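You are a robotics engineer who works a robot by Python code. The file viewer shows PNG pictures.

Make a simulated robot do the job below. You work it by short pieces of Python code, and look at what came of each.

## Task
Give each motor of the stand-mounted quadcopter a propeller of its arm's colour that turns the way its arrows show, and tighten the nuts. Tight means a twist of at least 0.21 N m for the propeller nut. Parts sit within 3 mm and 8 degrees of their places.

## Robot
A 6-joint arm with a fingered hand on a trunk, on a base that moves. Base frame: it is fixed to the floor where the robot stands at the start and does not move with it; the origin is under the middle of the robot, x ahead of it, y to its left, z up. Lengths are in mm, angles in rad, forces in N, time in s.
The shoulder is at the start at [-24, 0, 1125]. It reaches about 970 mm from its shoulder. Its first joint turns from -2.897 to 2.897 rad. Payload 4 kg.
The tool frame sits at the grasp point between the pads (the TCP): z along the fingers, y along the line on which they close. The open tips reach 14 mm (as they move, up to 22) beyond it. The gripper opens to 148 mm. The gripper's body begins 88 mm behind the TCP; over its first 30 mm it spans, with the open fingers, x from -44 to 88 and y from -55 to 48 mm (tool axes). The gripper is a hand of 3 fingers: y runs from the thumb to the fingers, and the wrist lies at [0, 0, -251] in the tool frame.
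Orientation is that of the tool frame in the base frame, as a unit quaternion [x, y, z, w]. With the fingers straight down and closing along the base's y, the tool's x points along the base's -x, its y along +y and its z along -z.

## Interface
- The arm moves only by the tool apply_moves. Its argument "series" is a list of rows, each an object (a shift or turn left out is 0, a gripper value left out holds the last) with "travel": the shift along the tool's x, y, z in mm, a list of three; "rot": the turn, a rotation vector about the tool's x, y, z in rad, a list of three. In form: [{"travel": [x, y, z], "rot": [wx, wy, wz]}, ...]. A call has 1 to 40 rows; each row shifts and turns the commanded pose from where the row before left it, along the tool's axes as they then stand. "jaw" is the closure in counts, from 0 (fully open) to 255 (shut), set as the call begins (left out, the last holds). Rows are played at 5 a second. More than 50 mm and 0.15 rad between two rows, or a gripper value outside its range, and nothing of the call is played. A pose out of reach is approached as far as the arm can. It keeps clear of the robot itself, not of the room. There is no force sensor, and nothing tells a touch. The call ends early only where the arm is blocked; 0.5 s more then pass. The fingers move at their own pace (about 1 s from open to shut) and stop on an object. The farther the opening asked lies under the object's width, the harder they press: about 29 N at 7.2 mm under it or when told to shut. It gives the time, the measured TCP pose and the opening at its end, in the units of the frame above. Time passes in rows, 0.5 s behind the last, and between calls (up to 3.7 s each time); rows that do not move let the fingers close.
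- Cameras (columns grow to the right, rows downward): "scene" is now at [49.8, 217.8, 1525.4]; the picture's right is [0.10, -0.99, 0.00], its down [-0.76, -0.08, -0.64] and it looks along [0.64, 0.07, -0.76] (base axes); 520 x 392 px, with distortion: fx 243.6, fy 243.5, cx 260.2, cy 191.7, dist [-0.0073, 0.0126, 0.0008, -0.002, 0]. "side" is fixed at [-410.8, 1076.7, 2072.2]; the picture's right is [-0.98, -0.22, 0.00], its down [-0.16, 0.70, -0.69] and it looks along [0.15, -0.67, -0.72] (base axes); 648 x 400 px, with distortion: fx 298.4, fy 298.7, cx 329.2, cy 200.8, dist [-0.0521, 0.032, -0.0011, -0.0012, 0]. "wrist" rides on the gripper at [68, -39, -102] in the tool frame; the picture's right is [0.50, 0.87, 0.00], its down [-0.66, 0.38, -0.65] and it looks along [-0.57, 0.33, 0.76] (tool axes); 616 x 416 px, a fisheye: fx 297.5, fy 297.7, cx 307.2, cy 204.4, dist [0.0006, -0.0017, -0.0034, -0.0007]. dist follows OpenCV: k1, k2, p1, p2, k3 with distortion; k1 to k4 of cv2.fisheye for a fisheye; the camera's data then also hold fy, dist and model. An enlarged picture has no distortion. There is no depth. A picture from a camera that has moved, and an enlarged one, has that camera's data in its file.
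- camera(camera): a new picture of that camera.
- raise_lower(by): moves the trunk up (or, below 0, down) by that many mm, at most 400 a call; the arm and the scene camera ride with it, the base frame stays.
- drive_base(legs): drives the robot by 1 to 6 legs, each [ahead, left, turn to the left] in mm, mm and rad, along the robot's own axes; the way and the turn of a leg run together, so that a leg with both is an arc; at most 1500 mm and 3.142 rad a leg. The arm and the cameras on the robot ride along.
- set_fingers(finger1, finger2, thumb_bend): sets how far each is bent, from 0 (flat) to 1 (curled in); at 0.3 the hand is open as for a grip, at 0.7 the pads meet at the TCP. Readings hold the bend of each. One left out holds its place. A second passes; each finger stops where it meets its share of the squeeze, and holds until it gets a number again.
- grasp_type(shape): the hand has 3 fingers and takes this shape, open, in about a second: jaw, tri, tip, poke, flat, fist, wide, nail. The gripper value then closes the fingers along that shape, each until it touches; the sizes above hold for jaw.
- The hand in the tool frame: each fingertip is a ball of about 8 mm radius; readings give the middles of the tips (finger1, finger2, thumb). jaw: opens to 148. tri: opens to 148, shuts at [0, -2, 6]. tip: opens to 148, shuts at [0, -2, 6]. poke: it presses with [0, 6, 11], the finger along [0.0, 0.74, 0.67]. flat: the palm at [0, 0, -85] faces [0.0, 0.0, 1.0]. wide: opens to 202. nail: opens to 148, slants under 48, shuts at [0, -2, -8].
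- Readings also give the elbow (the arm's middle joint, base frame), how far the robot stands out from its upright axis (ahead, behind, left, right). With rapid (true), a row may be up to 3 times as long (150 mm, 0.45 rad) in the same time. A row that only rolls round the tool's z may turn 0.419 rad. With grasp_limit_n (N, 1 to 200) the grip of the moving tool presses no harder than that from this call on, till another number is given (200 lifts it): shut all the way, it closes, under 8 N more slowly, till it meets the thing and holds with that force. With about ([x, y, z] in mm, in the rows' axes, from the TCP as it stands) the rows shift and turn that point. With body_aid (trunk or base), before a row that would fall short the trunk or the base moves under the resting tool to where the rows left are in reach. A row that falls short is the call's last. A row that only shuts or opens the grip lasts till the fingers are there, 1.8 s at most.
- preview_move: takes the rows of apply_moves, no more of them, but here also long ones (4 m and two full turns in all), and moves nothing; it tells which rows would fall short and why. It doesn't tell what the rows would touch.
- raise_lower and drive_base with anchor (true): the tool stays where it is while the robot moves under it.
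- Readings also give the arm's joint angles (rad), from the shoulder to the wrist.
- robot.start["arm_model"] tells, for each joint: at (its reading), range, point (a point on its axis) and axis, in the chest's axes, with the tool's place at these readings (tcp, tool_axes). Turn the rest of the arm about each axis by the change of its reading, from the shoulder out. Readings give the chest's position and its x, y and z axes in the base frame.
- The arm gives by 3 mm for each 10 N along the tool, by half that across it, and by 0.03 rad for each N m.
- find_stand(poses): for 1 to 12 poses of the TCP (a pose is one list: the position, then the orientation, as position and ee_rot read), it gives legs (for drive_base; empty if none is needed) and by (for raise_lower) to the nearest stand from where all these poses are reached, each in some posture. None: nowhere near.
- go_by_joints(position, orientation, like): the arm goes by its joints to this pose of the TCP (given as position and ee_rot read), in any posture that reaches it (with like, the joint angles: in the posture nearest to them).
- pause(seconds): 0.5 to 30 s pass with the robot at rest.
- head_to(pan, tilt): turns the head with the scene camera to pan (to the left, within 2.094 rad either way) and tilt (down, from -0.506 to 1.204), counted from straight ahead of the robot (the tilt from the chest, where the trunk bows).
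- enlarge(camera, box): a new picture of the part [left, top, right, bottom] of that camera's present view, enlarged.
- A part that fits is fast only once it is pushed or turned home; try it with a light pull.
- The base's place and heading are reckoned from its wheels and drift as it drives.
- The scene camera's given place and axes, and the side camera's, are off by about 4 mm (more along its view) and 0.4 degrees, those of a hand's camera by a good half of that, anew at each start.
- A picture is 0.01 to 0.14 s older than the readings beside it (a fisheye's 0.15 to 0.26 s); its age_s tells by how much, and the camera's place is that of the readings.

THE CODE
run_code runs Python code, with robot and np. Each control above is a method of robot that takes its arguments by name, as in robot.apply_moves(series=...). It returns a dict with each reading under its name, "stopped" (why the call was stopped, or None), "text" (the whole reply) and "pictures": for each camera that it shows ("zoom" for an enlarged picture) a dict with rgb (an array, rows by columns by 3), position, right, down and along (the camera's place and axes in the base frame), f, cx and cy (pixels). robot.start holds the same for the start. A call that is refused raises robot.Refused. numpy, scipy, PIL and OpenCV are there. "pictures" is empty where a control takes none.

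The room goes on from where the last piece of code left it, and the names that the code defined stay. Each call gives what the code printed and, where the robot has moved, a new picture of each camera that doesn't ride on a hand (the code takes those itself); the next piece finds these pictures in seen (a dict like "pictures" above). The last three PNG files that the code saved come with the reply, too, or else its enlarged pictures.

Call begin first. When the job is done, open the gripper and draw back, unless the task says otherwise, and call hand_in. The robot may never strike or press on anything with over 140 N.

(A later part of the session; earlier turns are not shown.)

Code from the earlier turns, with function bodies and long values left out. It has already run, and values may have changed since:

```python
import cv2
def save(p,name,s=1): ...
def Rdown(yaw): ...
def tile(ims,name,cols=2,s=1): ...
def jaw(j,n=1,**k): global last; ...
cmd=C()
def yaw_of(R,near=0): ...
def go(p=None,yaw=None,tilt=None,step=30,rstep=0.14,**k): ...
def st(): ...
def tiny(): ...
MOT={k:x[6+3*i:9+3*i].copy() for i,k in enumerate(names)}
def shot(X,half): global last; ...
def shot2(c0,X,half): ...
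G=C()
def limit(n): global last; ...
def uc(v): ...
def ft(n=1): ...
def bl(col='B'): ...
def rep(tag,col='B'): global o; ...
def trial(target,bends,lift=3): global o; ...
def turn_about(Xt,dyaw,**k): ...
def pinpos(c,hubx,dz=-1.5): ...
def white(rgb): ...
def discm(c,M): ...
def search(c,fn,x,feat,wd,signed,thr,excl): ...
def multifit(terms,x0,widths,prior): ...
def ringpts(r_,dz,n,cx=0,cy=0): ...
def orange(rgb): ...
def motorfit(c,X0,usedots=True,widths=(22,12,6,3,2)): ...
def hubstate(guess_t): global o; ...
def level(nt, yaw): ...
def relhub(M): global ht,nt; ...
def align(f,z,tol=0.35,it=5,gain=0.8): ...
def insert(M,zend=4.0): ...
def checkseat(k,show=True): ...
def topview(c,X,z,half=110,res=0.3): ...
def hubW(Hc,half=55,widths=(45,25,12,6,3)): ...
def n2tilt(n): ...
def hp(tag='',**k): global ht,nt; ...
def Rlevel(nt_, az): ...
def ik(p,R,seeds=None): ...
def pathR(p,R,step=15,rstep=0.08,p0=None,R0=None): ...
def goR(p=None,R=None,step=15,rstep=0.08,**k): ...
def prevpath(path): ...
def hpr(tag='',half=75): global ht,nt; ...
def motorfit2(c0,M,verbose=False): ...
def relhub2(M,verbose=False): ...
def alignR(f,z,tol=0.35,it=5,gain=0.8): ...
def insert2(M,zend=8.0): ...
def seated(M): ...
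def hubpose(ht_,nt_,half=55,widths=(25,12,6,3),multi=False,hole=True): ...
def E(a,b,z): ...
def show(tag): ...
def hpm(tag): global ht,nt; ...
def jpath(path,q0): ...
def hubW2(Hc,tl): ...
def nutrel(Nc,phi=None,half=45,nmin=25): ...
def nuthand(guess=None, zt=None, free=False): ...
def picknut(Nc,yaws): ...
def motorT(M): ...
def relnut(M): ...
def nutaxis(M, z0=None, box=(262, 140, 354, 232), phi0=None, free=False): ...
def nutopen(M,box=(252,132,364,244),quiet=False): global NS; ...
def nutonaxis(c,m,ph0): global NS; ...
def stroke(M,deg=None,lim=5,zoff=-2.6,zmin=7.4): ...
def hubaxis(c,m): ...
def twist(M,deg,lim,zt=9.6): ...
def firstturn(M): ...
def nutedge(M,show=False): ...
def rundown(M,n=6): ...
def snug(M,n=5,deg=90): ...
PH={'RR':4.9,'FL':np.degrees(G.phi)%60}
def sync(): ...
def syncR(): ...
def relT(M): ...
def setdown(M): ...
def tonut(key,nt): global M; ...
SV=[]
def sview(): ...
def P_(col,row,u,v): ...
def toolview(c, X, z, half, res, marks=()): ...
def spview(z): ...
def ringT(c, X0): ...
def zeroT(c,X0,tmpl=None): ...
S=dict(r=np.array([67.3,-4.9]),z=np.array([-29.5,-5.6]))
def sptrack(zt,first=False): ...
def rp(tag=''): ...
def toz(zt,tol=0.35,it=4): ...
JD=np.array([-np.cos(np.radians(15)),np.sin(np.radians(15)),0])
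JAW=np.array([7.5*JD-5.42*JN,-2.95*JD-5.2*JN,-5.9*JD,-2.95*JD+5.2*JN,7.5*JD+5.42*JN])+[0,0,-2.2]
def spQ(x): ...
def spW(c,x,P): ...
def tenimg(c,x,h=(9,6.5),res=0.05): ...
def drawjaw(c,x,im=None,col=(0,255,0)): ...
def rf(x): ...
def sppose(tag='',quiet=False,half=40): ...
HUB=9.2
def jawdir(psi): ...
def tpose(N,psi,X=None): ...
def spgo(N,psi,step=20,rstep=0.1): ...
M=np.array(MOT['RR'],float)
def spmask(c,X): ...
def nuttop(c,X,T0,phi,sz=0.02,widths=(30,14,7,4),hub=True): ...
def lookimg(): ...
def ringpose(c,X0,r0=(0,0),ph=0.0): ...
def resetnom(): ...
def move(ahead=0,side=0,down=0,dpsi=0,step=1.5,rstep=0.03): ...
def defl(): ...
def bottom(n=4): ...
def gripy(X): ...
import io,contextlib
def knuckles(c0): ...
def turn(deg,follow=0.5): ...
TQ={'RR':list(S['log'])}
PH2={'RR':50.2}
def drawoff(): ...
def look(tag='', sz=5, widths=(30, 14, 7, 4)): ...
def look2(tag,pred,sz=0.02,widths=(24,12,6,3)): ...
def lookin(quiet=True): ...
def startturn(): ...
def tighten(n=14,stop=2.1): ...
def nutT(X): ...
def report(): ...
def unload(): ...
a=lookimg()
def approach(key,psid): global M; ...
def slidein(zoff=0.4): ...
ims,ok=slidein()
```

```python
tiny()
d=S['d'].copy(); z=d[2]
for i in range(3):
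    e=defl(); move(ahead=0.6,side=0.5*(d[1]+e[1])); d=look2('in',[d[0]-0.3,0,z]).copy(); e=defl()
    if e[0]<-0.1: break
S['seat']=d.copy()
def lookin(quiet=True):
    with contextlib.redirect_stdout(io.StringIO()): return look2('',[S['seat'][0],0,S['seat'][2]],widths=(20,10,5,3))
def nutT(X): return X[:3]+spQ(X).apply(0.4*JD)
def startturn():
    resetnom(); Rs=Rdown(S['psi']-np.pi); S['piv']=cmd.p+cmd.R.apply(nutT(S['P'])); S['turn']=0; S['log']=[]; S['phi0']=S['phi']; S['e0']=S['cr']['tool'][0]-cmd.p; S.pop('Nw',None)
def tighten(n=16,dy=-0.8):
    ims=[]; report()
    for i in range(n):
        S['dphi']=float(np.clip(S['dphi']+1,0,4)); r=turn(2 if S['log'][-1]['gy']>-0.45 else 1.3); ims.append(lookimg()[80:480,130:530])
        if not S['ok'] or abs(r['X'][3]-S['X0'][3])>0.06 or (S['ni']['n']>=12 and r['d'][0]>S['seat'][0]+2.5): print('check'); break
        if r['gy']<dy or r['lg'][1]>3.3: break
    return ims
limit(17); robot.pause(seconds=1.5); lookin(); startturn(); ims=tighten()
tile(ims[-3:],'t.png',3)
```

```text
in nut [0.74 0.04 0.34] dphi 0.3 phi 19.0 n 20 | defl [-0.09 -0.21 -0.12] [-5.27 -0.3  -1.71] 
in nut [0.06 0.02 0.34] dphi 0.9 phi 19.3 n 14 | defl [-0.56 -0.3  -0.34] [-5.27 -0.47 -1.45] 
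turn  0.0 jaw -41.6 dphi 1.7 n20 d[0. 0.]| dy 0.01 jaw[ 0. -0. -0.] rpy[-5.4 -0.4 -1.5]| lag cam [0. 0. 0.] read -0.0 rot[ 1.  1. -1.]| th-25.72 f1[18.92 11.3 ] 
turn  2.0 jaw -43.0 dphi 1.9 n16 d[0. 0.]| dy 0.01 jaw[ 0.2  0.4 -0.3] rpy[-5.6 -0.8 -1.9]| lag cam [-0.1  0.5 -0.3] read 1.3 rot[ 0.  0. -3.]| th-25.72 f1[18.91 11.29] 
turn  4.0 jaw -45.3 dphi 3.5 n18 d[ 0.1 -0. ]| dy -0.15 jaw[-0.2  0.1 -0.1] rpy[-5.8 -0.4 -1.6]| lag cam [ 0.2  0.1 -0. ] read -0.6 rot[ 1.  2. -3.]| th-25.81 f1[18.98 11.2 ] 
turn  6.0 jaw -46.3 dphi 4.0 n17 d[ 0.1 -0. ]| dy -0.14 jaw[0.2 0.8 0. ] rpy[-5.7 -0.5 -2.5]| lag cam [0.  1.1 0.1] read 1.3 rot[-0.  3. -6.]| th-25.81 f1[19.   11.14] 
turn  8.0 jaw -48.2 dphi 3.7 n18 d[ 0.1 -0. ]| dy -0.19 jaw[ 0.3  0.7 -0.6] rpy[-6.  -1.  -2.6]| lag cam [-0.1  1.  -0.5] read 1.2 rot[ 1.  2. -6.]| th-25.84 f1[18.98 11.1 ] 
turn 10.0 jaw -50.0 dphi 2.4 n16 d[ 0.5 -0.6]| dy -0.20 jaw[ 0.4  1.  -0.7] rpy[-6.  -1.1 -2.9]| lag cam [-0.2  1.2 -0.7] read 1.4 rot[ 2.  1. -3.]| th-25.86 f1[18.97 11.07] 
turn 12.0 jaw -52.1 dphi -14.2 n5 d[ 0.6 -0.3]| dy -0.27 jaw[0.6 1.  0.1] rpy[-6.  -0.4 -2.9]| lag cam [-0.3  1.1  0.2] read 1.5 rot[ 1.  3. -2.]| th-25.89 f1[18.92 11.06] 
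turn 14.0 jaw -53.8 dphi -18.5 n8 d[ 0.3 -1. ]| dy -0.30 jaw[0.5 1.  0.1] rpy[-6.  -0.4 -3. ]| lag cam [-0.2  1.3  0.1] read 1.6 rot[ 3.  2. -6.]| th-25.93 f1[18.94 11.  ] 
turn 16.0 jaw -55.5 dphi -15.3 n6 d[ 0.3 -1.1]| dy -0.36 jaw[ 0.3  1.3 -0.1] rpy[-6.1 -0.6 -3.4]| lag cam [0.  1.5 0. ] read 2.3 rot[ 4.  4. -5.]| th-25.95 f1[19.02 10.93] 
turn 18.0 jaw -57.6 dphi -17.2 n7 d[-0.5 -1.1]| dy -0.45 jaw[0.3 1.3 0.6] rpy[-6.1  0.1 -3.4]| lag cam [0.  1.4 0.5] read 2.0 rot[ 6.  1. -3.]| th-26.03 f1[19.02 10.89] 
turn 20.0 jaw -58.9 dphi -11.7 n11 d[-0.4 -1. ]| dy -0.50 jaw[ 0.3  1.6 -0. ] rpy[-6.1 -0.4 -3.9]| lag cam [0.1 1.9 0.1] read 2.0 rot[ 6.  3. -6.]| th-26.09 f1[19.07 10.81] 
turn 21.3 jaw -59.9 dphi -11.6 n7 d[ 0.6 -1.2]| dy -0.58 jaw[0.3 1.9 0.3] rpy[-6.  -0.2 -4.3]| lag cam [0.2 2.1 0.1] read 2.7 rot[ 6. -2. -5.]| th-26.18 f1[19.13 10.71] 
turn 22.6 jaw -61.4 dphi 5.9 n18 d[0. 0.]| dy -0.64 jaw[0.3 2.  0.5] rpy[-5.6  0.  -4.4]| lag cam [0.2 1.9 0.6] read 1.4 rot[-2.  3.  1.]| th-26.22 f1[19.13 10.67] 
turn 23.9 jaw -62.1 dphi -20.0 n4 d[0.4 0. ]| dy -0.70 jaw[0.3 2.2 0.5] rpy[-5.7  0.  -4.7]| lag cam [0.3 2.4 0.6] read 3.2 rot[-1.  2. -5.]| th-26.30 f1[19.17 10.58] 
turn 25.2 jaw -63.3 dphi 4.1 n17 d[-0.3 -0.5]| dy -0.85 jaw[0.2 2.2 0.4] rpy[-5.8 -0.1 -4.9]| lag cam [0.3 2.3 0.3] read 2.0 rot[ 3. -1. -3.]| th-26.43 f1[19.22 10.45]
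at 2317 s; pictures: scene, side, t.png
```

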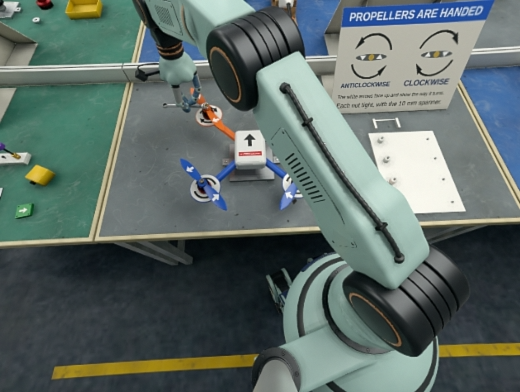

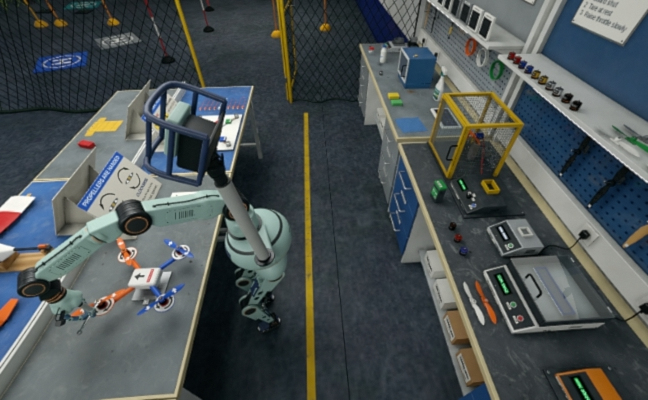

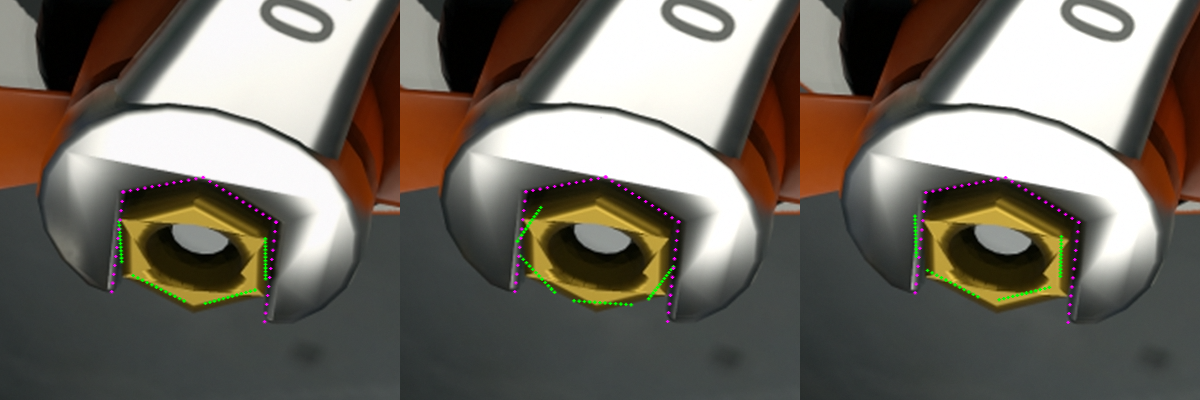

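```python
tiny()
def unload():
    tgt=min(r['ja'] for r in S['log'])+3.9
    for i in range(14):
        S['dphi']=float(np.clip(tgt-S['log'][-1]['ja'],0,4)); rem=tgt-S['log'][-1]['ja']
        if rem<0.45 or not S['ok']: break
        r=turn(-min(1.2,rem))
    print('nut now at',tgt%60); return tgt%60
PH2['FL']=unload(); TQ['FL']=list(S['log'])
save(lookimg(),'t.png')
```

```text
turn 24.0 jaw -63.1 dphi 4.4 n18 d[0. 0.]| dy -0.72 jaw[0.1 1.7 0.1] rpy[-6.  -0.3 -4.2]| lag cam [0.4 1.6 0.2] read 1.5 rot[2. 1. 1.]| th-26.34 f1[19.22 10.56] 
turn 22.8 jaw -62.8 dphi -24.0 n5 d[ 0.5 -0.5]| dy -0.52 jaw[-0.1  1.1 -0. ] rpy[-5.9 -0.5 -3.2]| lag cam [0.4 0.9 0.1] read -0.3 rot[3. 3. 1.]| th-26.18 f1[19.17 10.78] 
turn 21.6 jaw -62.5 dphi -12.0 n8 d[ 0.2 -0.4]| dy -0.38 jaw[-0.2  0.4  1. ] rpy[-5.8  0.6 -2.3]| lag cam [0.3 0.3 0.9] read 0.5 rot[ 3. -1.  0.]| th-26.04 f1[19.1  10.96] 
turn 20.4 jaw -61.9 dphi -0.9 n8 d[ 0.5 -0.4]| dy -0.28 jaw[-0.2  0.3  1.1] rpy[-5.7  0.8 -2.1]| lag cam [ 0.3 -0.1  1. ] read -0.7 rot[-0. -1.  6.]| th-25.94 f1[19.08 11.07] 
turn 19.2 jaw -60.2 dphi 0.7 n20 d[ 0.3 -0.5]| dy -0.18 jaw[0.  0.3 0.6] rpy[-5.7  0.2 -2. ]| lag cam [-0.   0.4  0.2] read 0.9 rot[-3. -7. -2.]| th-25.85 f1[19.01 11.16] 
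turn 18.4 jaw -59.9 dphi 1.0 n18 d[-0.1  0.1]| dy -0.21 jaw[-0.2  0.1  0.4] rpy[-5.6 -0.  -1.8]| lag cam [ 0.2 -0.2  0.1] read 0.1 rot[-1. -5.  3.]| th-25.86 f1[19.04 11.16] 
turn 17.9 jaw -58.7 dphi 0.3 n19 d[-0.  0.]| dy -0.17 jaw[-0.1  0.8  0.2] rpy[-5.8 -0.2 -2.5]| lag cam [ 0.3  0.5 -0. ] read 0.4 rot[-1. -3.  3.]| th-25.83 f1[19.1  11.13] 
nut now at 0.5815363993657456
at 2324 s; pictures: scene, side, t.png
```

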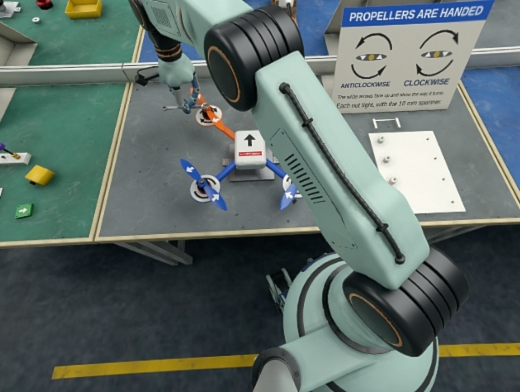

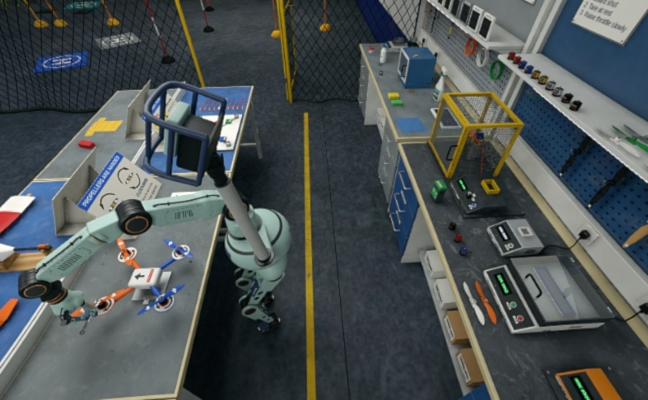

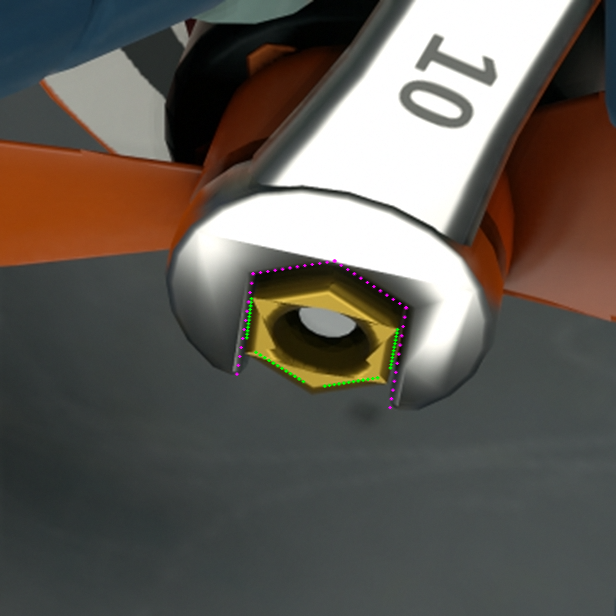

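```python
tiny()
def drawoff():
    resetnom()
    for a in (2,3,3,4,5):
        move(ahead=-a,side=0.6*defl()[1]); sppose(quiet=True); e=defl(); print('   off',a,e,np.degrees(S['P'][3:]))
        assert S['ok'] and abs(e[0])<1.3 and np.abs(e[1:]).max()<2
    resetnom(); go(cmd.p+[0,0,25],step=8); sppose('clear'); resetnom()
limit(14); robot.pause(seconds=1); drawoff()
ims=approach('FR',PH['FR']-15)
tile(ims+[S['cr']['w']['rgb']],'t.png',3)
```

```text
off 2 [ 0.4  -0.86  0.42] [-5.28 -0.11 -1.56]
   off 3 [ 0.45 -0.52  0.09] [-5.21 -0.4  -1.91]
   off 3 [0.57 0.08 0.04] [-5.31 -0.54 -2.52]
   off 4 [0.57 0.15 0.  ] [-5.23 -0.58 -2.58]
   off 5 [0.55 0.08 0.03] [-5.19 -0.53 -2.52]
clear jaw [-51.74  -4.18   4.84] roll,pitch,yaw [-5.2  -0.51 -2.52] n 146 q 0.99 OK
over jaw [-51.67  -4.15   4.87] roll,pitch,yaw [-5.07 -0.38 -2.51] n 156 q 0.97 OK
sync [-0.97 -0.85  0.38]
p [748.  567.4 953.7] yaw -2.481 err [ 2.36  0.74 -0.47] mrad [1.2 0.4 0. ] open 8.9 q6 1.271 chest z 1129.4
19 nut ahead,side,below [18.68 -0.8   4.16] dphi -0.4 phi 54.9 jaw -124.7 n 42 | hand [-51.66  -4.16   4.85] [-5.02 -0.4  -2.51] tilt 0.2 
  free nut [18.51 -0.77  4.14] dphi -0.2 phi 55.0 n 34 | defl [-0.01 -0.   -0.01] [-5.05 -0.4  -2.51]
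at 2342 s; pictures: scene, side, t.png
```

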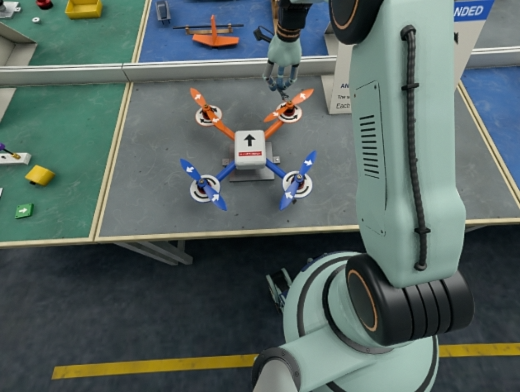

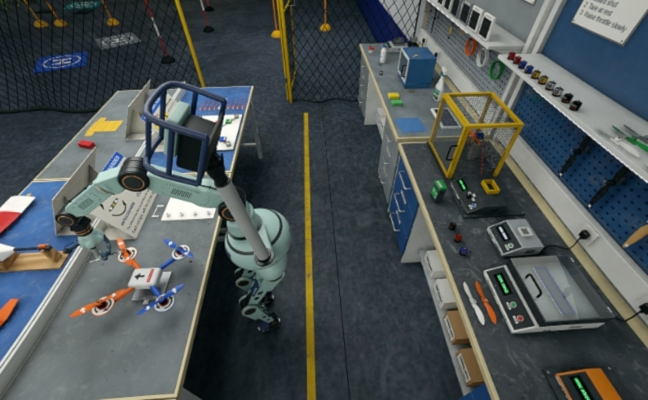

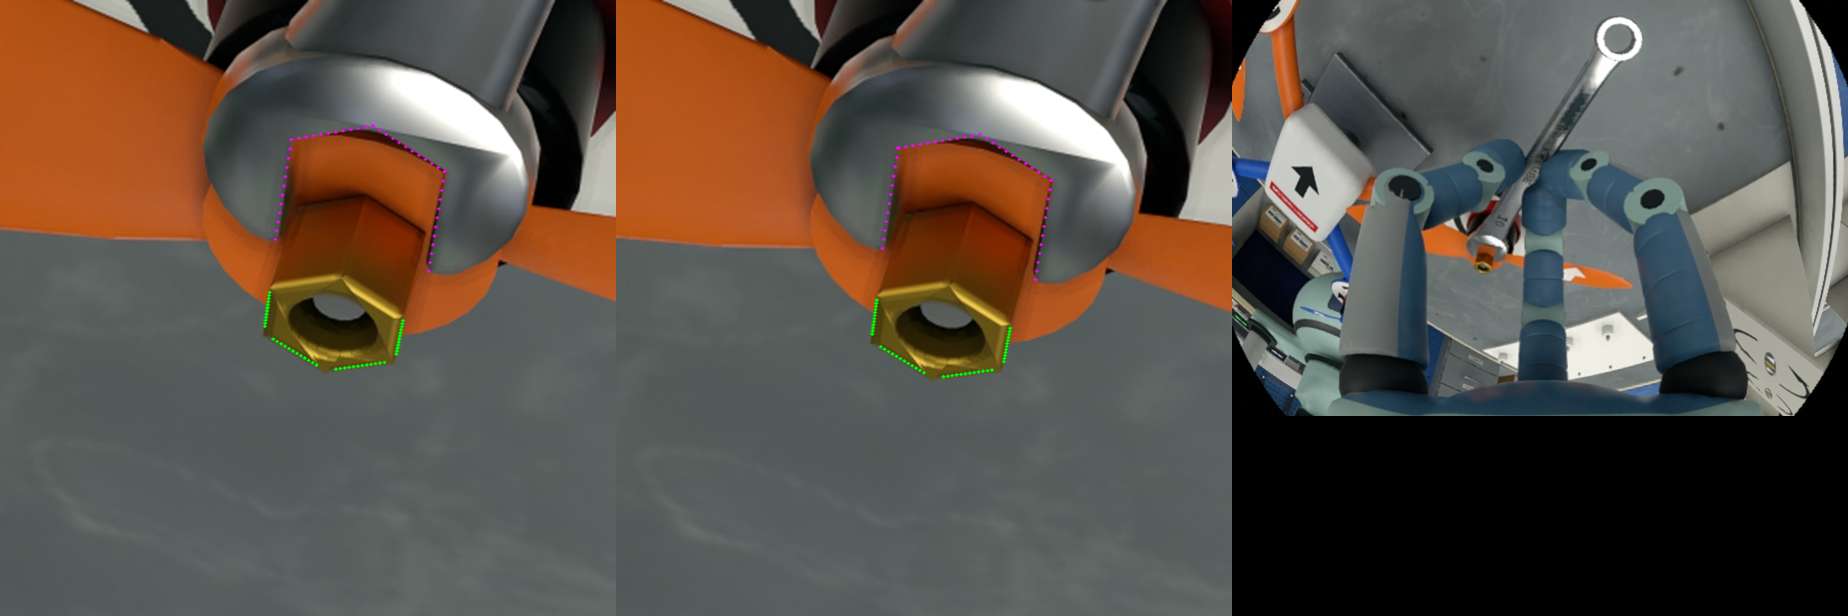

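```python
tiny()
ims,ok=slidein(); print(ok)
if ok:
    d=S['d'].copy(); z=d[2]
    for i in range(4):
        e=defl()
        if e[0]<-0.08: break
        move(ahead=0.6,side=0.5*(d[1]+e[1])); d=look2('in',[d[0]-0.3,0,z]).copy()
    ims[-1]=lookimg()[80:480,130:530]
tile(ims,'t.png',3)
```

```text
pre0 nut [16.55  0.86  1.32] dphi -0.3 phi 55.0 n 37 | defl [0. 0. 0.] [-5.04 -0.4  -2.52] 
pre nut [13.38 -0.21  0.91] dphi 0.2 phi 55.1 n 37 | defl [ 0.   -0.   -0.03] [-5.   -0.48 -2.51] 
11.0 nut [11.3   0.12  0.91] dphi 0.2 phi 55.0 n 31 | defl [-0.    0.01  0.  ] [-5.04 -0.46 -2.52] 
9.0 nut [10.02  0.04  0.91] dphi 0.5 phi 55.2 n 28 | defl [-0.01 -0.01 -0.01] [-5.01 -0.49 -2.49] 
6.5 nut [5.24 0.12 0.92] dphi -1.5 phi 53.6 n 17 | defl [ 0.05  0.33 -0.03] [-4.99 -0.46 -2.83] 
4.5 nut [ 4.5  -1.73  0.92] dphi 5.5 phi 0.6 n 15 | defl [0.04 0.34 0.03] [-5.   -0.43 -2.84] 
3.0 nut [4.13 0.   0.92] dphi -1.6 phi 54.5 n 10 | defl [ 0.18  1.25 -0.24] [-4.98 -0.74 -3.8 ] 
in nut [3.13 0.12 0.91] dphi -2.0 phi 54.0 n 16 | defl [ 0.15  1.06 -0.07] [-5.03 -0.51 -3.64] 
in nut [2.79 0.11 0.91] dphi -0.8 phi 54.4 n 15 | defl [ 0.04  0.34 -0.02] [-4.92 -0.53 -2.85] 
in nut [1.7  0.23 0.91] dphi -0.5 phi 54.4 n 16 | defl [ 0.02  0.32 -0.04] [-4.94 -0.54 -2.79] 
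True
in nut [1.52 0.11 0.91] dphi -0.0 phi 54.2 n 19 | defl [-0.15 -0.29 -0.02] [-4.9  -0.54 -2.12]
at 2354 s; pictures: scene, side, t.png
```

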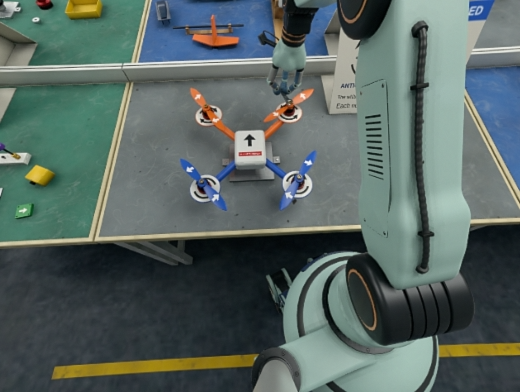

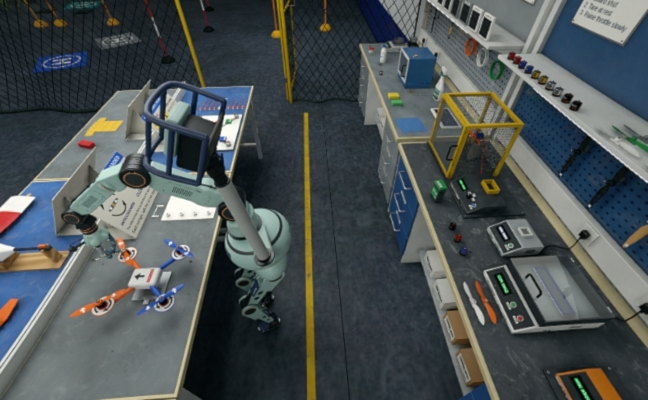

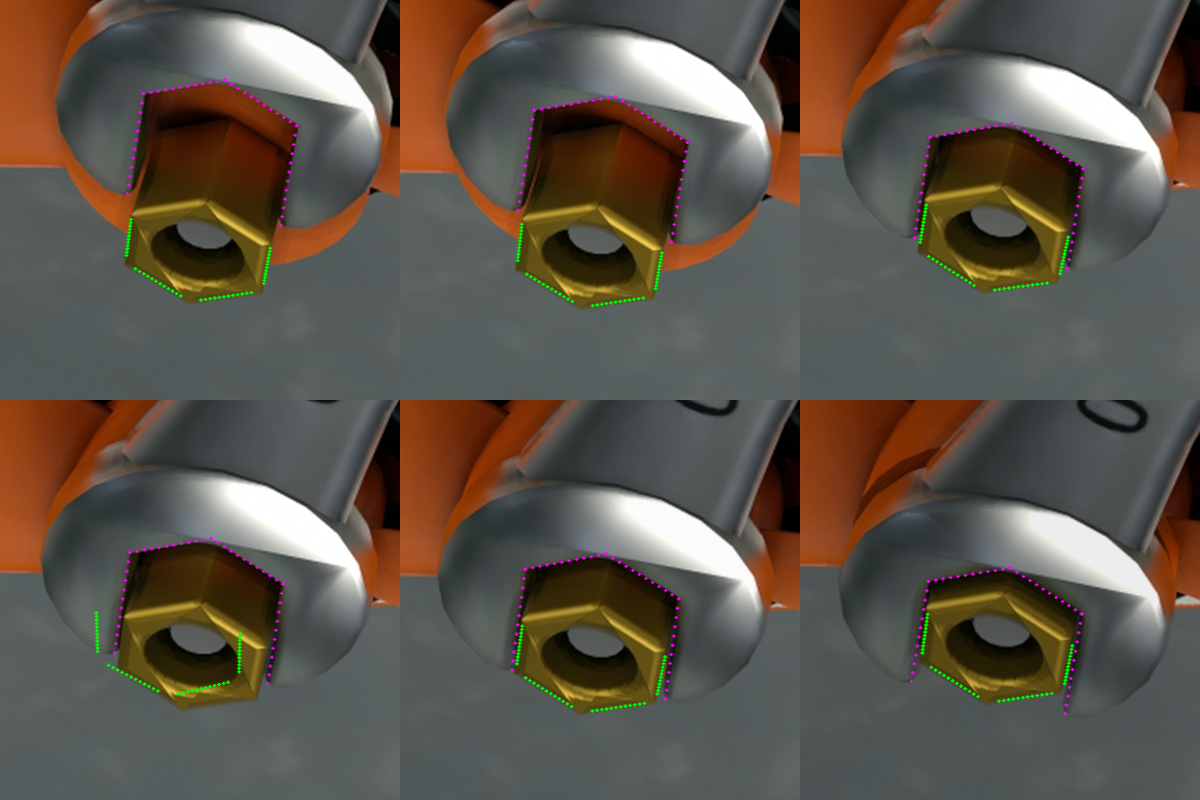

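```python
tiny()
S['seat']=S['d'].copy()
limit(17); robot.pause(seconds=1.5); lookin(); startturn(); ims=tighten()
tile(ims[-3:],'t.png',3)
```

```text
turn  0.0 jaw -125.8 dphi 1.3 n12 d[1.6 0.2]| dy 0.00 jaw[0. 0. 0.] rpy[-4.8 -0.4 -2. ]| lag cam [0. 0. 0.] read -0.0 rot[ 4. -3.  7.]| th-25.56 f1[18.85 11.38] 
turn  2.0 jaw -127.8 dphi 2.2 n17 d[1.5 0.2]| dy -0.02 jaw[-0.1 -0.1  0.4] rpy[-5.2 -0.  -1.9]| lag cam [ 0.1 -0.   0.5] read -0.9 rot[ 5. -1.  5.]| th-25.56 f1[18.88 11.38] 
turn  4.0 jaw -129.8 dphi 3.4 n17 d[1.5 0.2]| dy -0.16 jaw[-0.3 -0.3  0.1] rpy[-5.5 -0.3 -1.8]| lag cam [ 0.2 -0.2  0.1] read -1.5 rot[ 6. -2.  3.]| th-25.66 f1[18.9  11.27] 
turn  6.0 jaw -131.9 dphi 3.6 n20 d[1.5 0.1]| dy -0.20 jaw[-0.3 -0.3  0.6] rpy[-5.5  0.2 -1.8]| lag cam [ 0.2 -0.2  0.7] read -1.3 rot[3. 0. 4.]| th-25.69 f1[18.88 11.23] 
turn  8.0 jaw -133.0 dphi 3.9 n21 d[1.5 0.2]| dy -0.28 jaw[-0.4  0.3  0.1] rpy[-5.6 -0.2 -2.6]| lag cam [0.5 0.5 0.3] read -0.7 rot[5. 2. 1.]| th-25.73 f1[19.02 11.11] 
turn 10.0 jaw -135.0 dphi 3.3 n19 d[1.6 0.1]| dy -0.29 jaw[-0.3  0.2  0.2] rpy[-5.6 -0.2 -2.5]| lag cam [0.4 0.5 0.4] read -0.6 rot[3. 1. 1.]| th-25.75 f1[18.98 11.1 ] 
turn 12.0 jaw -136.3 dphi 3.9 n18 d[1.5 0.2]| dy -0.31 jaw[-0.1  0.8 -0.4] rpy[-5.8 -0.8 -3.2]| lag cam [ 0.4  1.  -0.3] read 0.7 rot[ 5. -0.  3.]| th-25.76 f1[19.01 11.04] 
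turn 14.0 jaw -138.5 dphi 3.9 n15 d[1.5 0.1]| dy -0.38 jaw[-0.2  0.6  0.6] rpy[-5.6  0.3 -3. ]| lag cam [0.5 0.8 0.7] read -1.0 rot[ 6. -2.  1.]| th-25.80 f1[19.01 11.01] 
turn 16.0 jaw -140.5 dphi 4.2 n17 d[1.5 0.1]| dy -0.45 jaw[-0.3  0.6 -0.1] rpy[-5.8 -0.5 -3.2]| lag cam [ 0.5  0.6 -0.1] read 0.1 rot[ 8. -1.  5.]| th-25.87 f1[19.06 10.9 ] 
turn 18.0 jaw -141.7 dphi 4.3 n15 d[1.5 0.1]| dy -0.45 jaw[-0.1  1.3 -0.1] rpy[-5.9 -0.5 -3.9]| lag cam [ 0.5  1.4 -0.2] read -0.6 rot[ 7. -5.  4.]| th-25.89 f1[19.07 10.85] 
turn 19.3 jaw -143.2 dphi 4.4 n18 d[1.6 0.2]| dy -0.61 jaw[-0.2  1.2 -0.2] rpy[-6.  -0.5 -4. ]| lag cam [ 0.6  1.  -0.4] read 0.1 rot[ 8. -5.  9.]| th-26.02 f1[19.11 10.73] 
turn 20.6 jaw -143.8 dphi 4.9 n20 d[1.5 0.1]| dy -0.61 jaw[-0.   1.7 -0.1] rpy[-5.9 -0.4 -4.6]| lag cam [ 0.6  1.7 -0.2] read 0.7 rot[ 8. -4.  7.]| th-26.08 f1[19.12 10.69] 
turn 21.9 jaw -144.8 dphi 4.3 n16 d[1.5 0.2]| dy -0.82 jaw[-0.4  1.6  0.1] rpy[-5.9 -0.2 -4.7]| lag cam [0.9 1.8 0.1] read -0.2 rot[ 8. -3.  2.]| th-26.25 f1[19.25 10.51]
at 2371 s; pictures: scene, side, t.png
```

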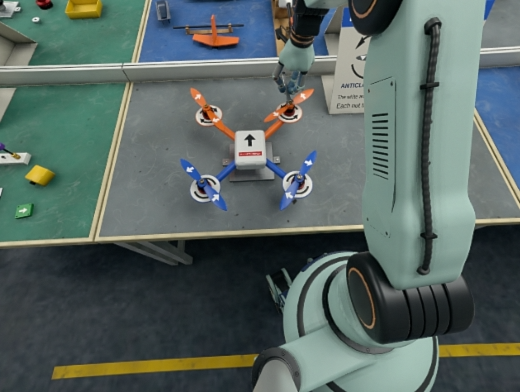

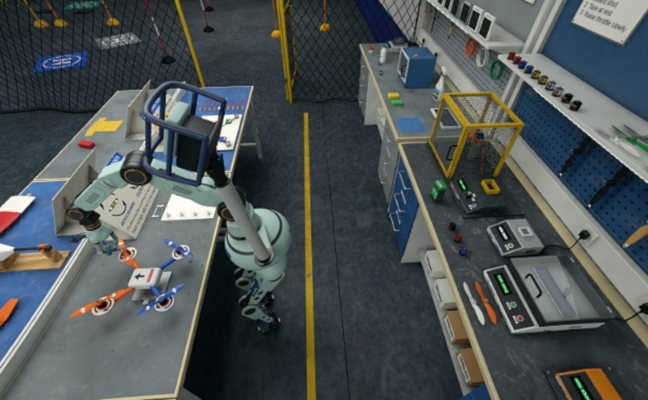

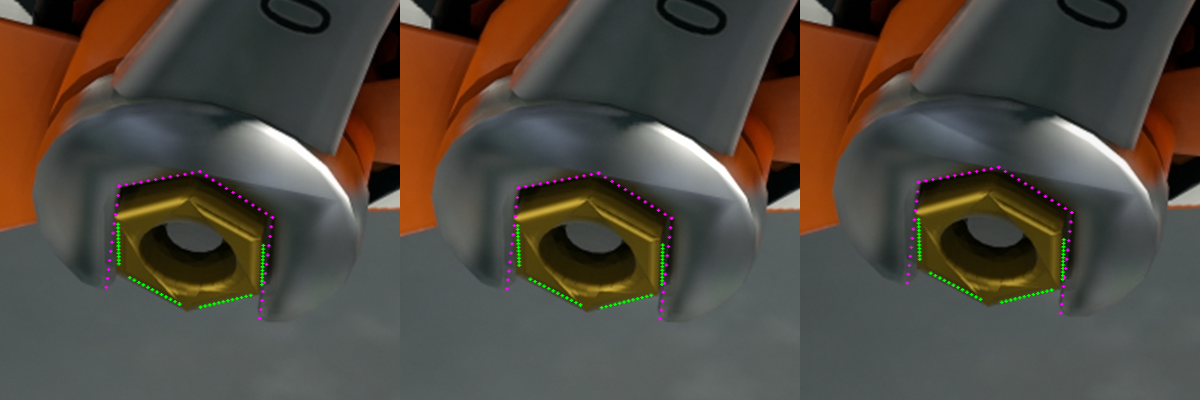

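```python
tiny()
r=turn(0.7)
PH2['FR']=unload(); TQ['FR']=list(S['log']); a=lookimg()
limit(14); robot.pause(seconds=1); drawoff()
save(a,'t.png')
```

```text
turn 22.6 jaw -145.4 dphi 4.5 n18 d[1.5 0.2]| dy -0.80 jaw[-0.   2.   0.6] rpy[-5.8  0.2 -5.1]| lag cam [0.7 1.9 0.5] read 0.4 rot[10. -3.  6.]| th-26.27 f1[19.18 10.49] 
turn 21.4 jaw -145.6 dphi 4.5 n14 d[1.5 0.2]| dy -0.82 jaw[-0.2  0.7  0.7] rpy[-5.8  0.3 -3.6]| lag cam [0.5 0.6 0.6] read -1.2 rot[ 9. -3.  6.]| th-26.26 f1[19.08 10.6 ] 
turn 20.2 jaw -145.2 dphi 3.6 n14 d[1.6 0.1]| dy -0.51 jaw[-0.4  0.6  0.9] rpy[-5.7  0.6 -3.1]| lag cam [0.7 0.3 1. ] read -1.9 rot[ 9. -0. 10.]| th-26.05 f1[19.11 10.84] 
turn 19.0 jaw -144.8 dphi 3.9 n14 d[1.6 0.1]| dy -0.38 jaw[-0.6 -0.1  1.1] rpy[-5.5  0.8 -2.2]| lag cam [ 0.7 -0.3  1.2] read -2.1 rot[ 6. -1.  8.]| th-25.91 f1[19.07 11.01] 
turn 17.8 jaw -144.1 dphi 3.4 n13 d[1.6 0.1]| dy -0.34 jaw[-0.7 -0.6  0.6] rpy[-5.6  0.2 -1.6]| lag cam [ 0.6 -0.7  0.7] read -2.7 rot[5. 1. 7.]| th-25.84 f1[19.03 11.1 ] 
turn 16.6 jaw -143.2 dphi 2.5 n16 d[1.7 0. ]| dy -0.32 jaw[-0.7 -0.6  1.3] rpy[-5.2  1.  -1.6]| lag cam [ 0.7 -0.9  1.7] read -1.5 rot[ 5.  5. 10.]| th-25.80 f1[19.03 11.13] 
turn 15.4 jaw -141.6 dphi 1.3 n14 d[ 1.5 -0. ]| dy -0.30 jaw[-0.8 -0.6  0.8] rpy[-5.3  0.4 -1.5]| lag cam [ 0.7 -0.6  0.7] read -2.9 rot[ 7. -3.  4.]| th-25.80 f1[19.06 11.13] 
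nut now at 38.518003951473304
   off 2 [0.74 0.96 0.48] [-5.35  0.78 -2.82]
   off 3 [ 0.59 -0.32 -0.15] [-5.49  0.07 -1.42]
   off 3 [ 0.62 -0.15 -0.18] [-5.46  0.04 -1.6 ]
   off 4 [ 0.59  0.02 -0.19] [-5.4   0.06 -1.77]
   off 5 [ 0.78  0.72 -0.18] [-5.37  0.06 -2.52]
clear jaw [-51.51  -4.42   5.42] roll,pitch,yaw [-5.38  0.07 -2.52] n 159 q 0.94 OK
at 2389 s; pictures: scene, side, t.png
```

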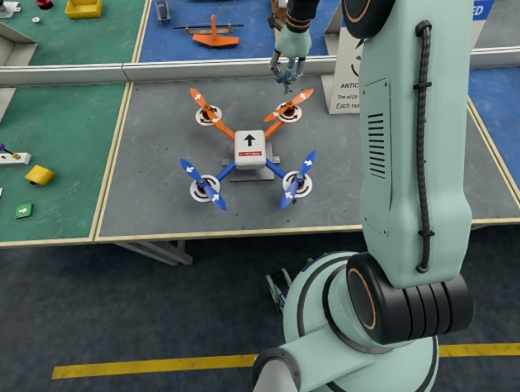

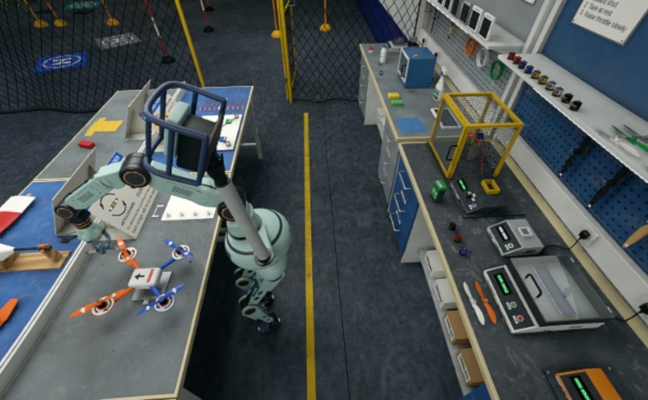

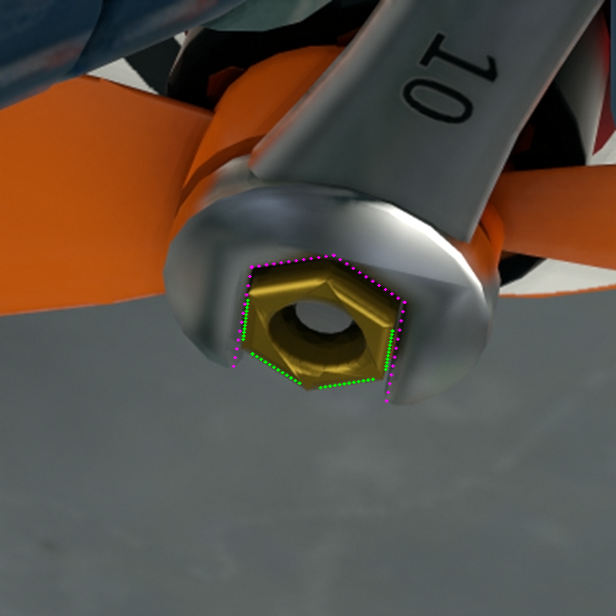

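```python
tiny()
resetnom(); go(np.r_[cmd.p[:2],1000],step=15)
PS=np.radians(107.7); NR=np.array([794.2,142.9,832.7])
spgo([660,440,995],np.radians(80),step=25); spgo([725,150,975],PS,step=25); sppose('near'); resetnom()
spgo(NR+[-20,-6,70],PS,step=20); robot.pause(seconds=0.5); sppose('hover'); resetnom()
p,R=S['cr']['tool']; print('sync',p-cmd.p); cmd.p=np.array(p); cmd.R=R; cmd.yaw=yaw_of(R,cmd.yaw)
spgo(NR+[0,0,30],PS,step=10); spgo(NR+[0,0,14],PS,step=5); sppose('14'); st()
c=shot(np.array([785,195,831.]),175); im=topview(c,np.array([780,198,0]),831,75,0.2)
for x_ in (JAW,): pass
P=spW(c,S['P'],np.array([[0,0,0],[119.4,0,0.]])); print(P)
cv2.line(im,*[(int((198+75-q[1])/0.2),int((780+75-q[0])/0.2)) for q in P],(0,255,0),1,cv2.LINE_AA)
for t in ft():
    q=c['tool'][0]+c['tool'][1].apply(t); cv2.circle(im,(int((198+75-q[1])/0.2),int((780+75-q[0])/0.2)),40,(255,0,255),1,cv2.LINE_AA)
save(im,'t.png')
```

```text
near jaw [-51.48  -4.43   5.55] roll,pitch,yaw [-5.18  0.19 -2.46] n 166 q 1.00 OK
hover jaw [-51.48  -4.42   5.69] roll,pitch,yaw [-5.17  0.37 -2.45] n 143 q 1.00 OK
sync [ 0.03 -1.06 -2.06]
14 jaw [-51.48  -4.42   5.69] roll,pitch,yaw [-5.09  0.38 -2.44] n 155 q 1.00 OK
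p [784.3 193.7 852.6] yaw -1.305 err [-1.05 -0.2   1.16] mrad [-2.   1.3  3.5] open 8.9 q6 -0.452 chest z 1128.4
[[793.92 143.5  847.45]
 [757.47 257.2  847.35]]
at 2401 s; pictures: scene, side, t.png
```

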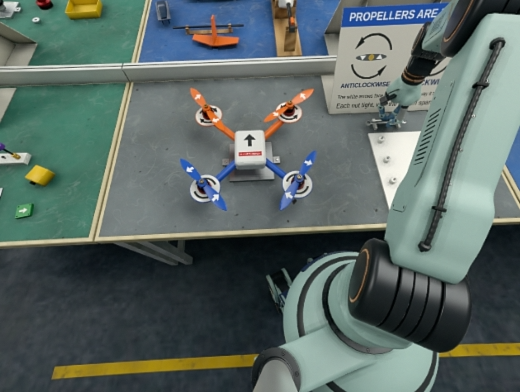

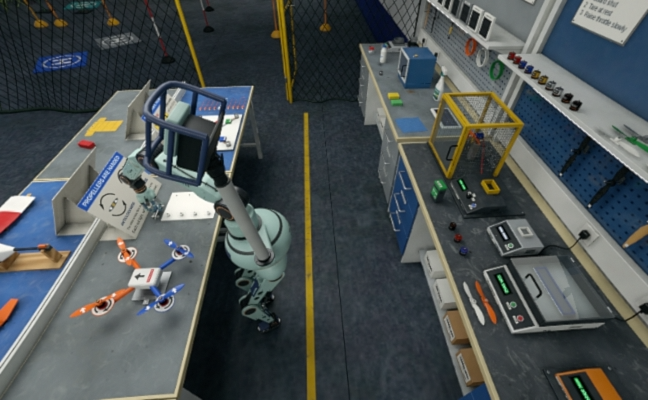

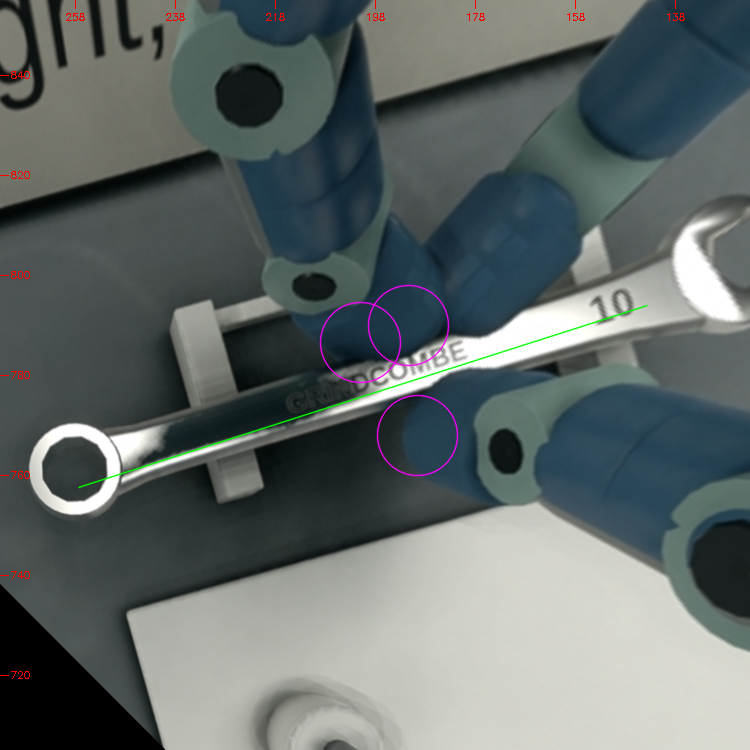

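```python
tiny()
resetnom(); spgo(NR+[0,0,5],PS,step=3); sppose('5')
X1=S['P'].copy(); g=lambda X:X[2]-X[0]*np.tan(-X[4])*1
for i in range(8):
    go(cmd.p+[0,0,-0.9]); X=sppose('dn'); Nw=spW(S['cr'],X,np.array([[0,0,0],[119.4,0,0.]])); print('    world z',Nw[:,2],'cmd %.1f'%cmd.p[2])
    if abs(X[3]-X1[3])>0.012 or abs(X[4]-X1[4])>0.006 or X[2]-X1[2]<-0.25: break
save(spview(4.5)[1],'t.png')
```

```text
5 jaw [-51.47  -4.43   5.69] roll,pitch,yaw [-5.02  0.38 -2.44] n 155 q 1.00 OK
dn jaw [-51.49  -4.43   5.66] roll,pitch,yaw [-5.09  0.3  -2.42] n 148 q 1.00 OK
    world z [837.51 837.42] cmd 841.5
dn jaw [-51.48  -4.43   5.64] roll,pitch,yaw [-5.09  0.27 -2.43] n 150 q 1.00 OK
    world z [837.53 837.39] cmd 840.6
dn jaw [-51.48  -4.43   5.65] roll,pitch,yaw [-5.06  0.3  -2.43] n 161 q 1.00 OK
    world z [836.33 836.02] cmd 839.7
dn jaw [-51.47  -4.41   5.75] roll,pitch,yaw [-4.97  0.39 -2.44] n 143 q 1.00 OK
    world z [835.7 835.6] cmd 838.8
dn jaw [-51.48  -4.43   5.66] roll,pitch,yaw [-5.07  0.31 -2.43] n 150 q 1.00 OK
    world z [834.25 834.  ] cmd 837.9
dn jaw [-51.47  -4.43   5.68] roll,pitch,yaw [-4.92  0.35 -2.44] n 138 q 1.00 OK
    world z [834.29 834.13] cmd 837.0
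dn jaw [-51.48  -4.43   5.67] roll,pitch,yaw [-5.1   0.32 -2.43] n 144 q 1.00 OK
    world z [834.29 834.08] cmd 836.1
dn jaw [-51.49  -4.45   5.34] roll,pitch,yaw [-5.67  0.34 -2.43] n 147 q 1.00 OK
    world z [834.23 834.04] cmd 835.2
at 2411 s; pictures: scene, side, t.png
```

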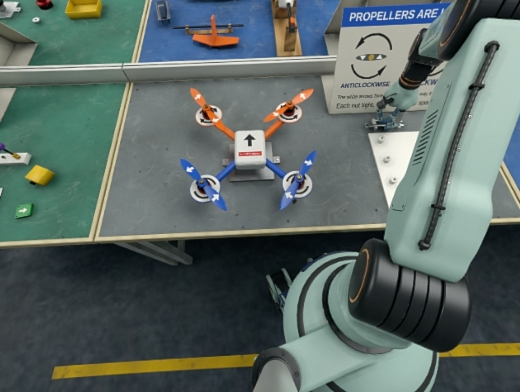

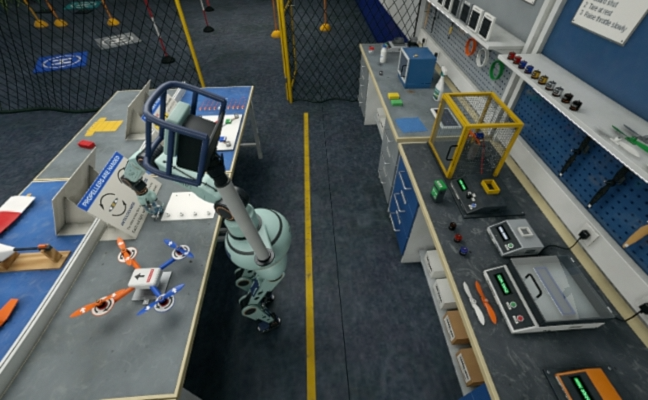

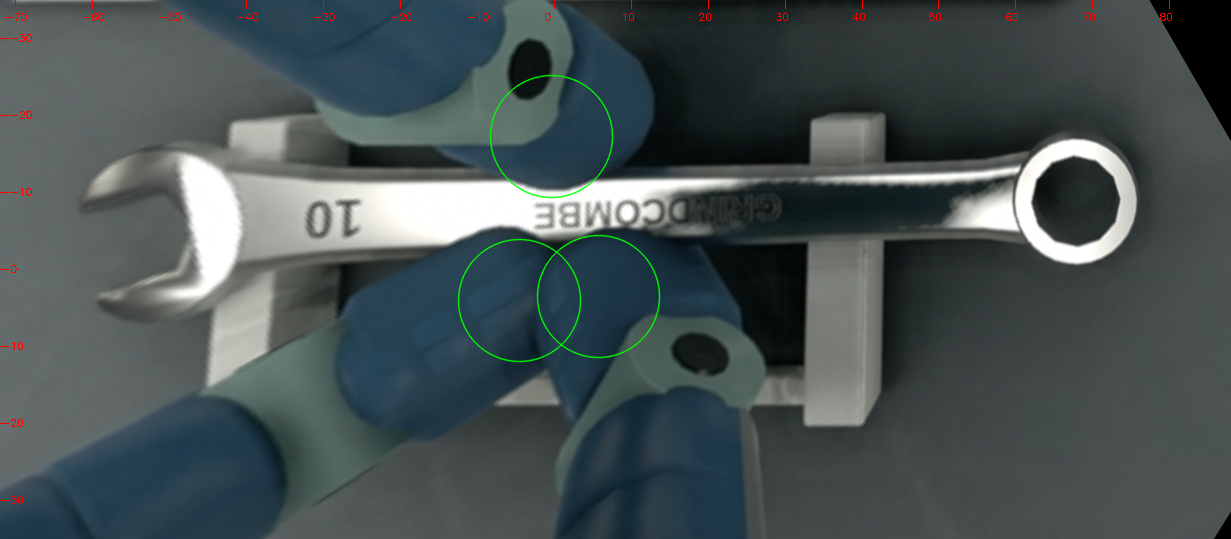

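```python
tiny()
go(cmd.p+[0,0,0.9]); jaw(216); robot.pause(seconds=0.6); sppose('released'); print(ft().ravel())
go(cmd.p+[0,0,4],step=1.5); jaw(200); go(cmd.p+[0,0,26],step=5); jaw(150); robot.pause(seconds=0.5); st()
c=shot(np.array([785,195,831.]),175); im=topview(c,np.array([785,200,0]),835,80,0.25); b=topview(SV[0]['all'],np.array([785,200,0]),835,80,0.25)
tile([b,im],'t.png')
```

```text
released jaw [-51.54  -4.24   5.29] roll,pitch,yaw [-5.76  0.38 -2.23] n 150 q 1.00 OK
[ 15.7   9.8   6.3 -16.2  10.2   5.7   0.5 -20.    5.7]
p [785.2 196.  866.4] yaw -1.305 err [-0.14  2.1   0.26] mrad [-1.   4.1  3.6] open 60.2 q6 -0.45 chest z 1128.4
at 2418 s; pictures: scene, side, t.png
```

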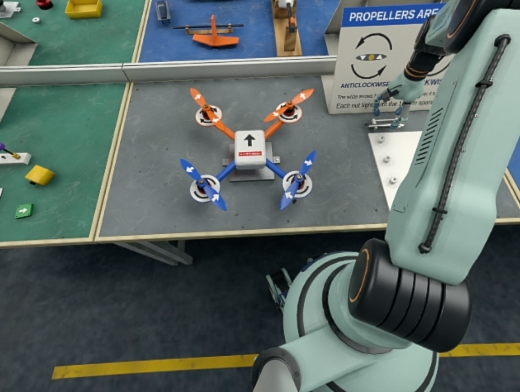

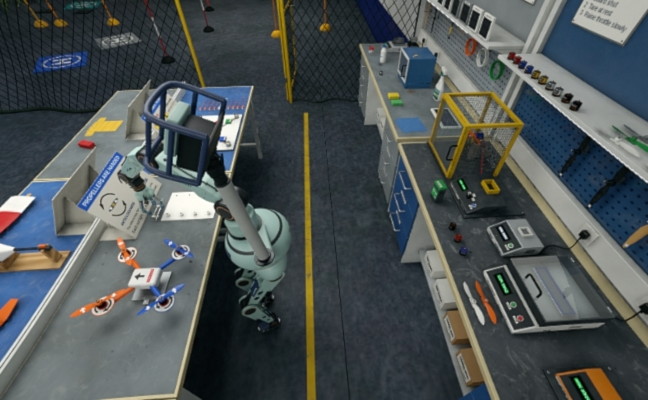

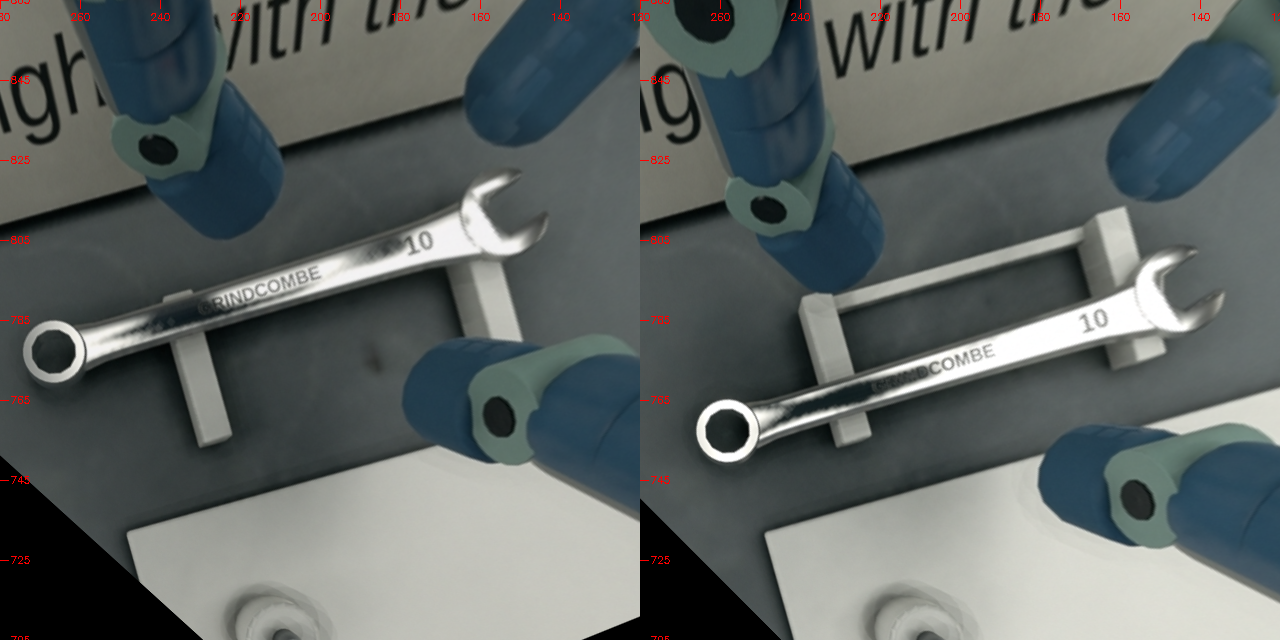

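```python
tiny()
go(cmd.p+[-15,-4,40],tilt=[0,0],step=15); go([700,230,1010],step=30); jaw(0,grasp_limit_n=200); ims=[]; ims2=[]
for key,y in (('RR',-0.3+np.radians(-30)),('FR',np.radians(-67)),('FL',np.radians(17)),('RL',np.radians(24))):
    M=np.array(MOT[key],float); y2=y+np.pi/2
    go(M+[0,0,95]+30*np.array([np.cos(y2+np.radians(30)),np.sin(y2+np.radians(30)),0])*0,y2,step=35)
    c=shot(M+[0,0,8],175); ims.append(topview(c,M,M[2]+7,110,0.45))
    go(M+[0,0,42],step=20); c=shot(M+[0,0,10],34); m,inf=motorfit(shot2(c,M-[0,0,14],112),M,usedots=False)
    G.nz=9.3; xx,inf2=nutonaxis(c,m,np.radians(PH2[key])); print(key,'nut bottom %.2f phi %.1f (after spanner %.1f, finger-snug %.1f)'%(xx[2]-8-m[2],np.degrees(xx[5])%60,PH2[key],PH[key]),inf['n'],inf2['n'],'motor',m-M)
    ims2.append(cv2.resize(c['rgb'],ims[0].shape[:2])); go(M+[0,0,95],step=25)
tile(ims+ims2,'t.png',4,0.85)
```

```text
RR nut bottom 9.42 phi 50.1 (after spanner 50.2, finger-snug 4.9) [117] 42 motor [0.2  0.2  1.12]
FR nut bottom 9.72 phi 38.3 (after spanner 38.5, finger-snug 55.4) [117] 60 motor [-0.37 -0.16 -0.85]
FL nut bottom 9.36 phi 0.8 (after spanner 0.6, finger-snug 19.0) [121] 57 motor [0.01 1.7  0.51]
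RL nut bottom 9.48 phi 20.6 (after spanner 20.5, finger-snug 36.9) [120] 52 motor [0.34 1.12 0.13]
at 2444 s; pictures: scene, side, t.png
```

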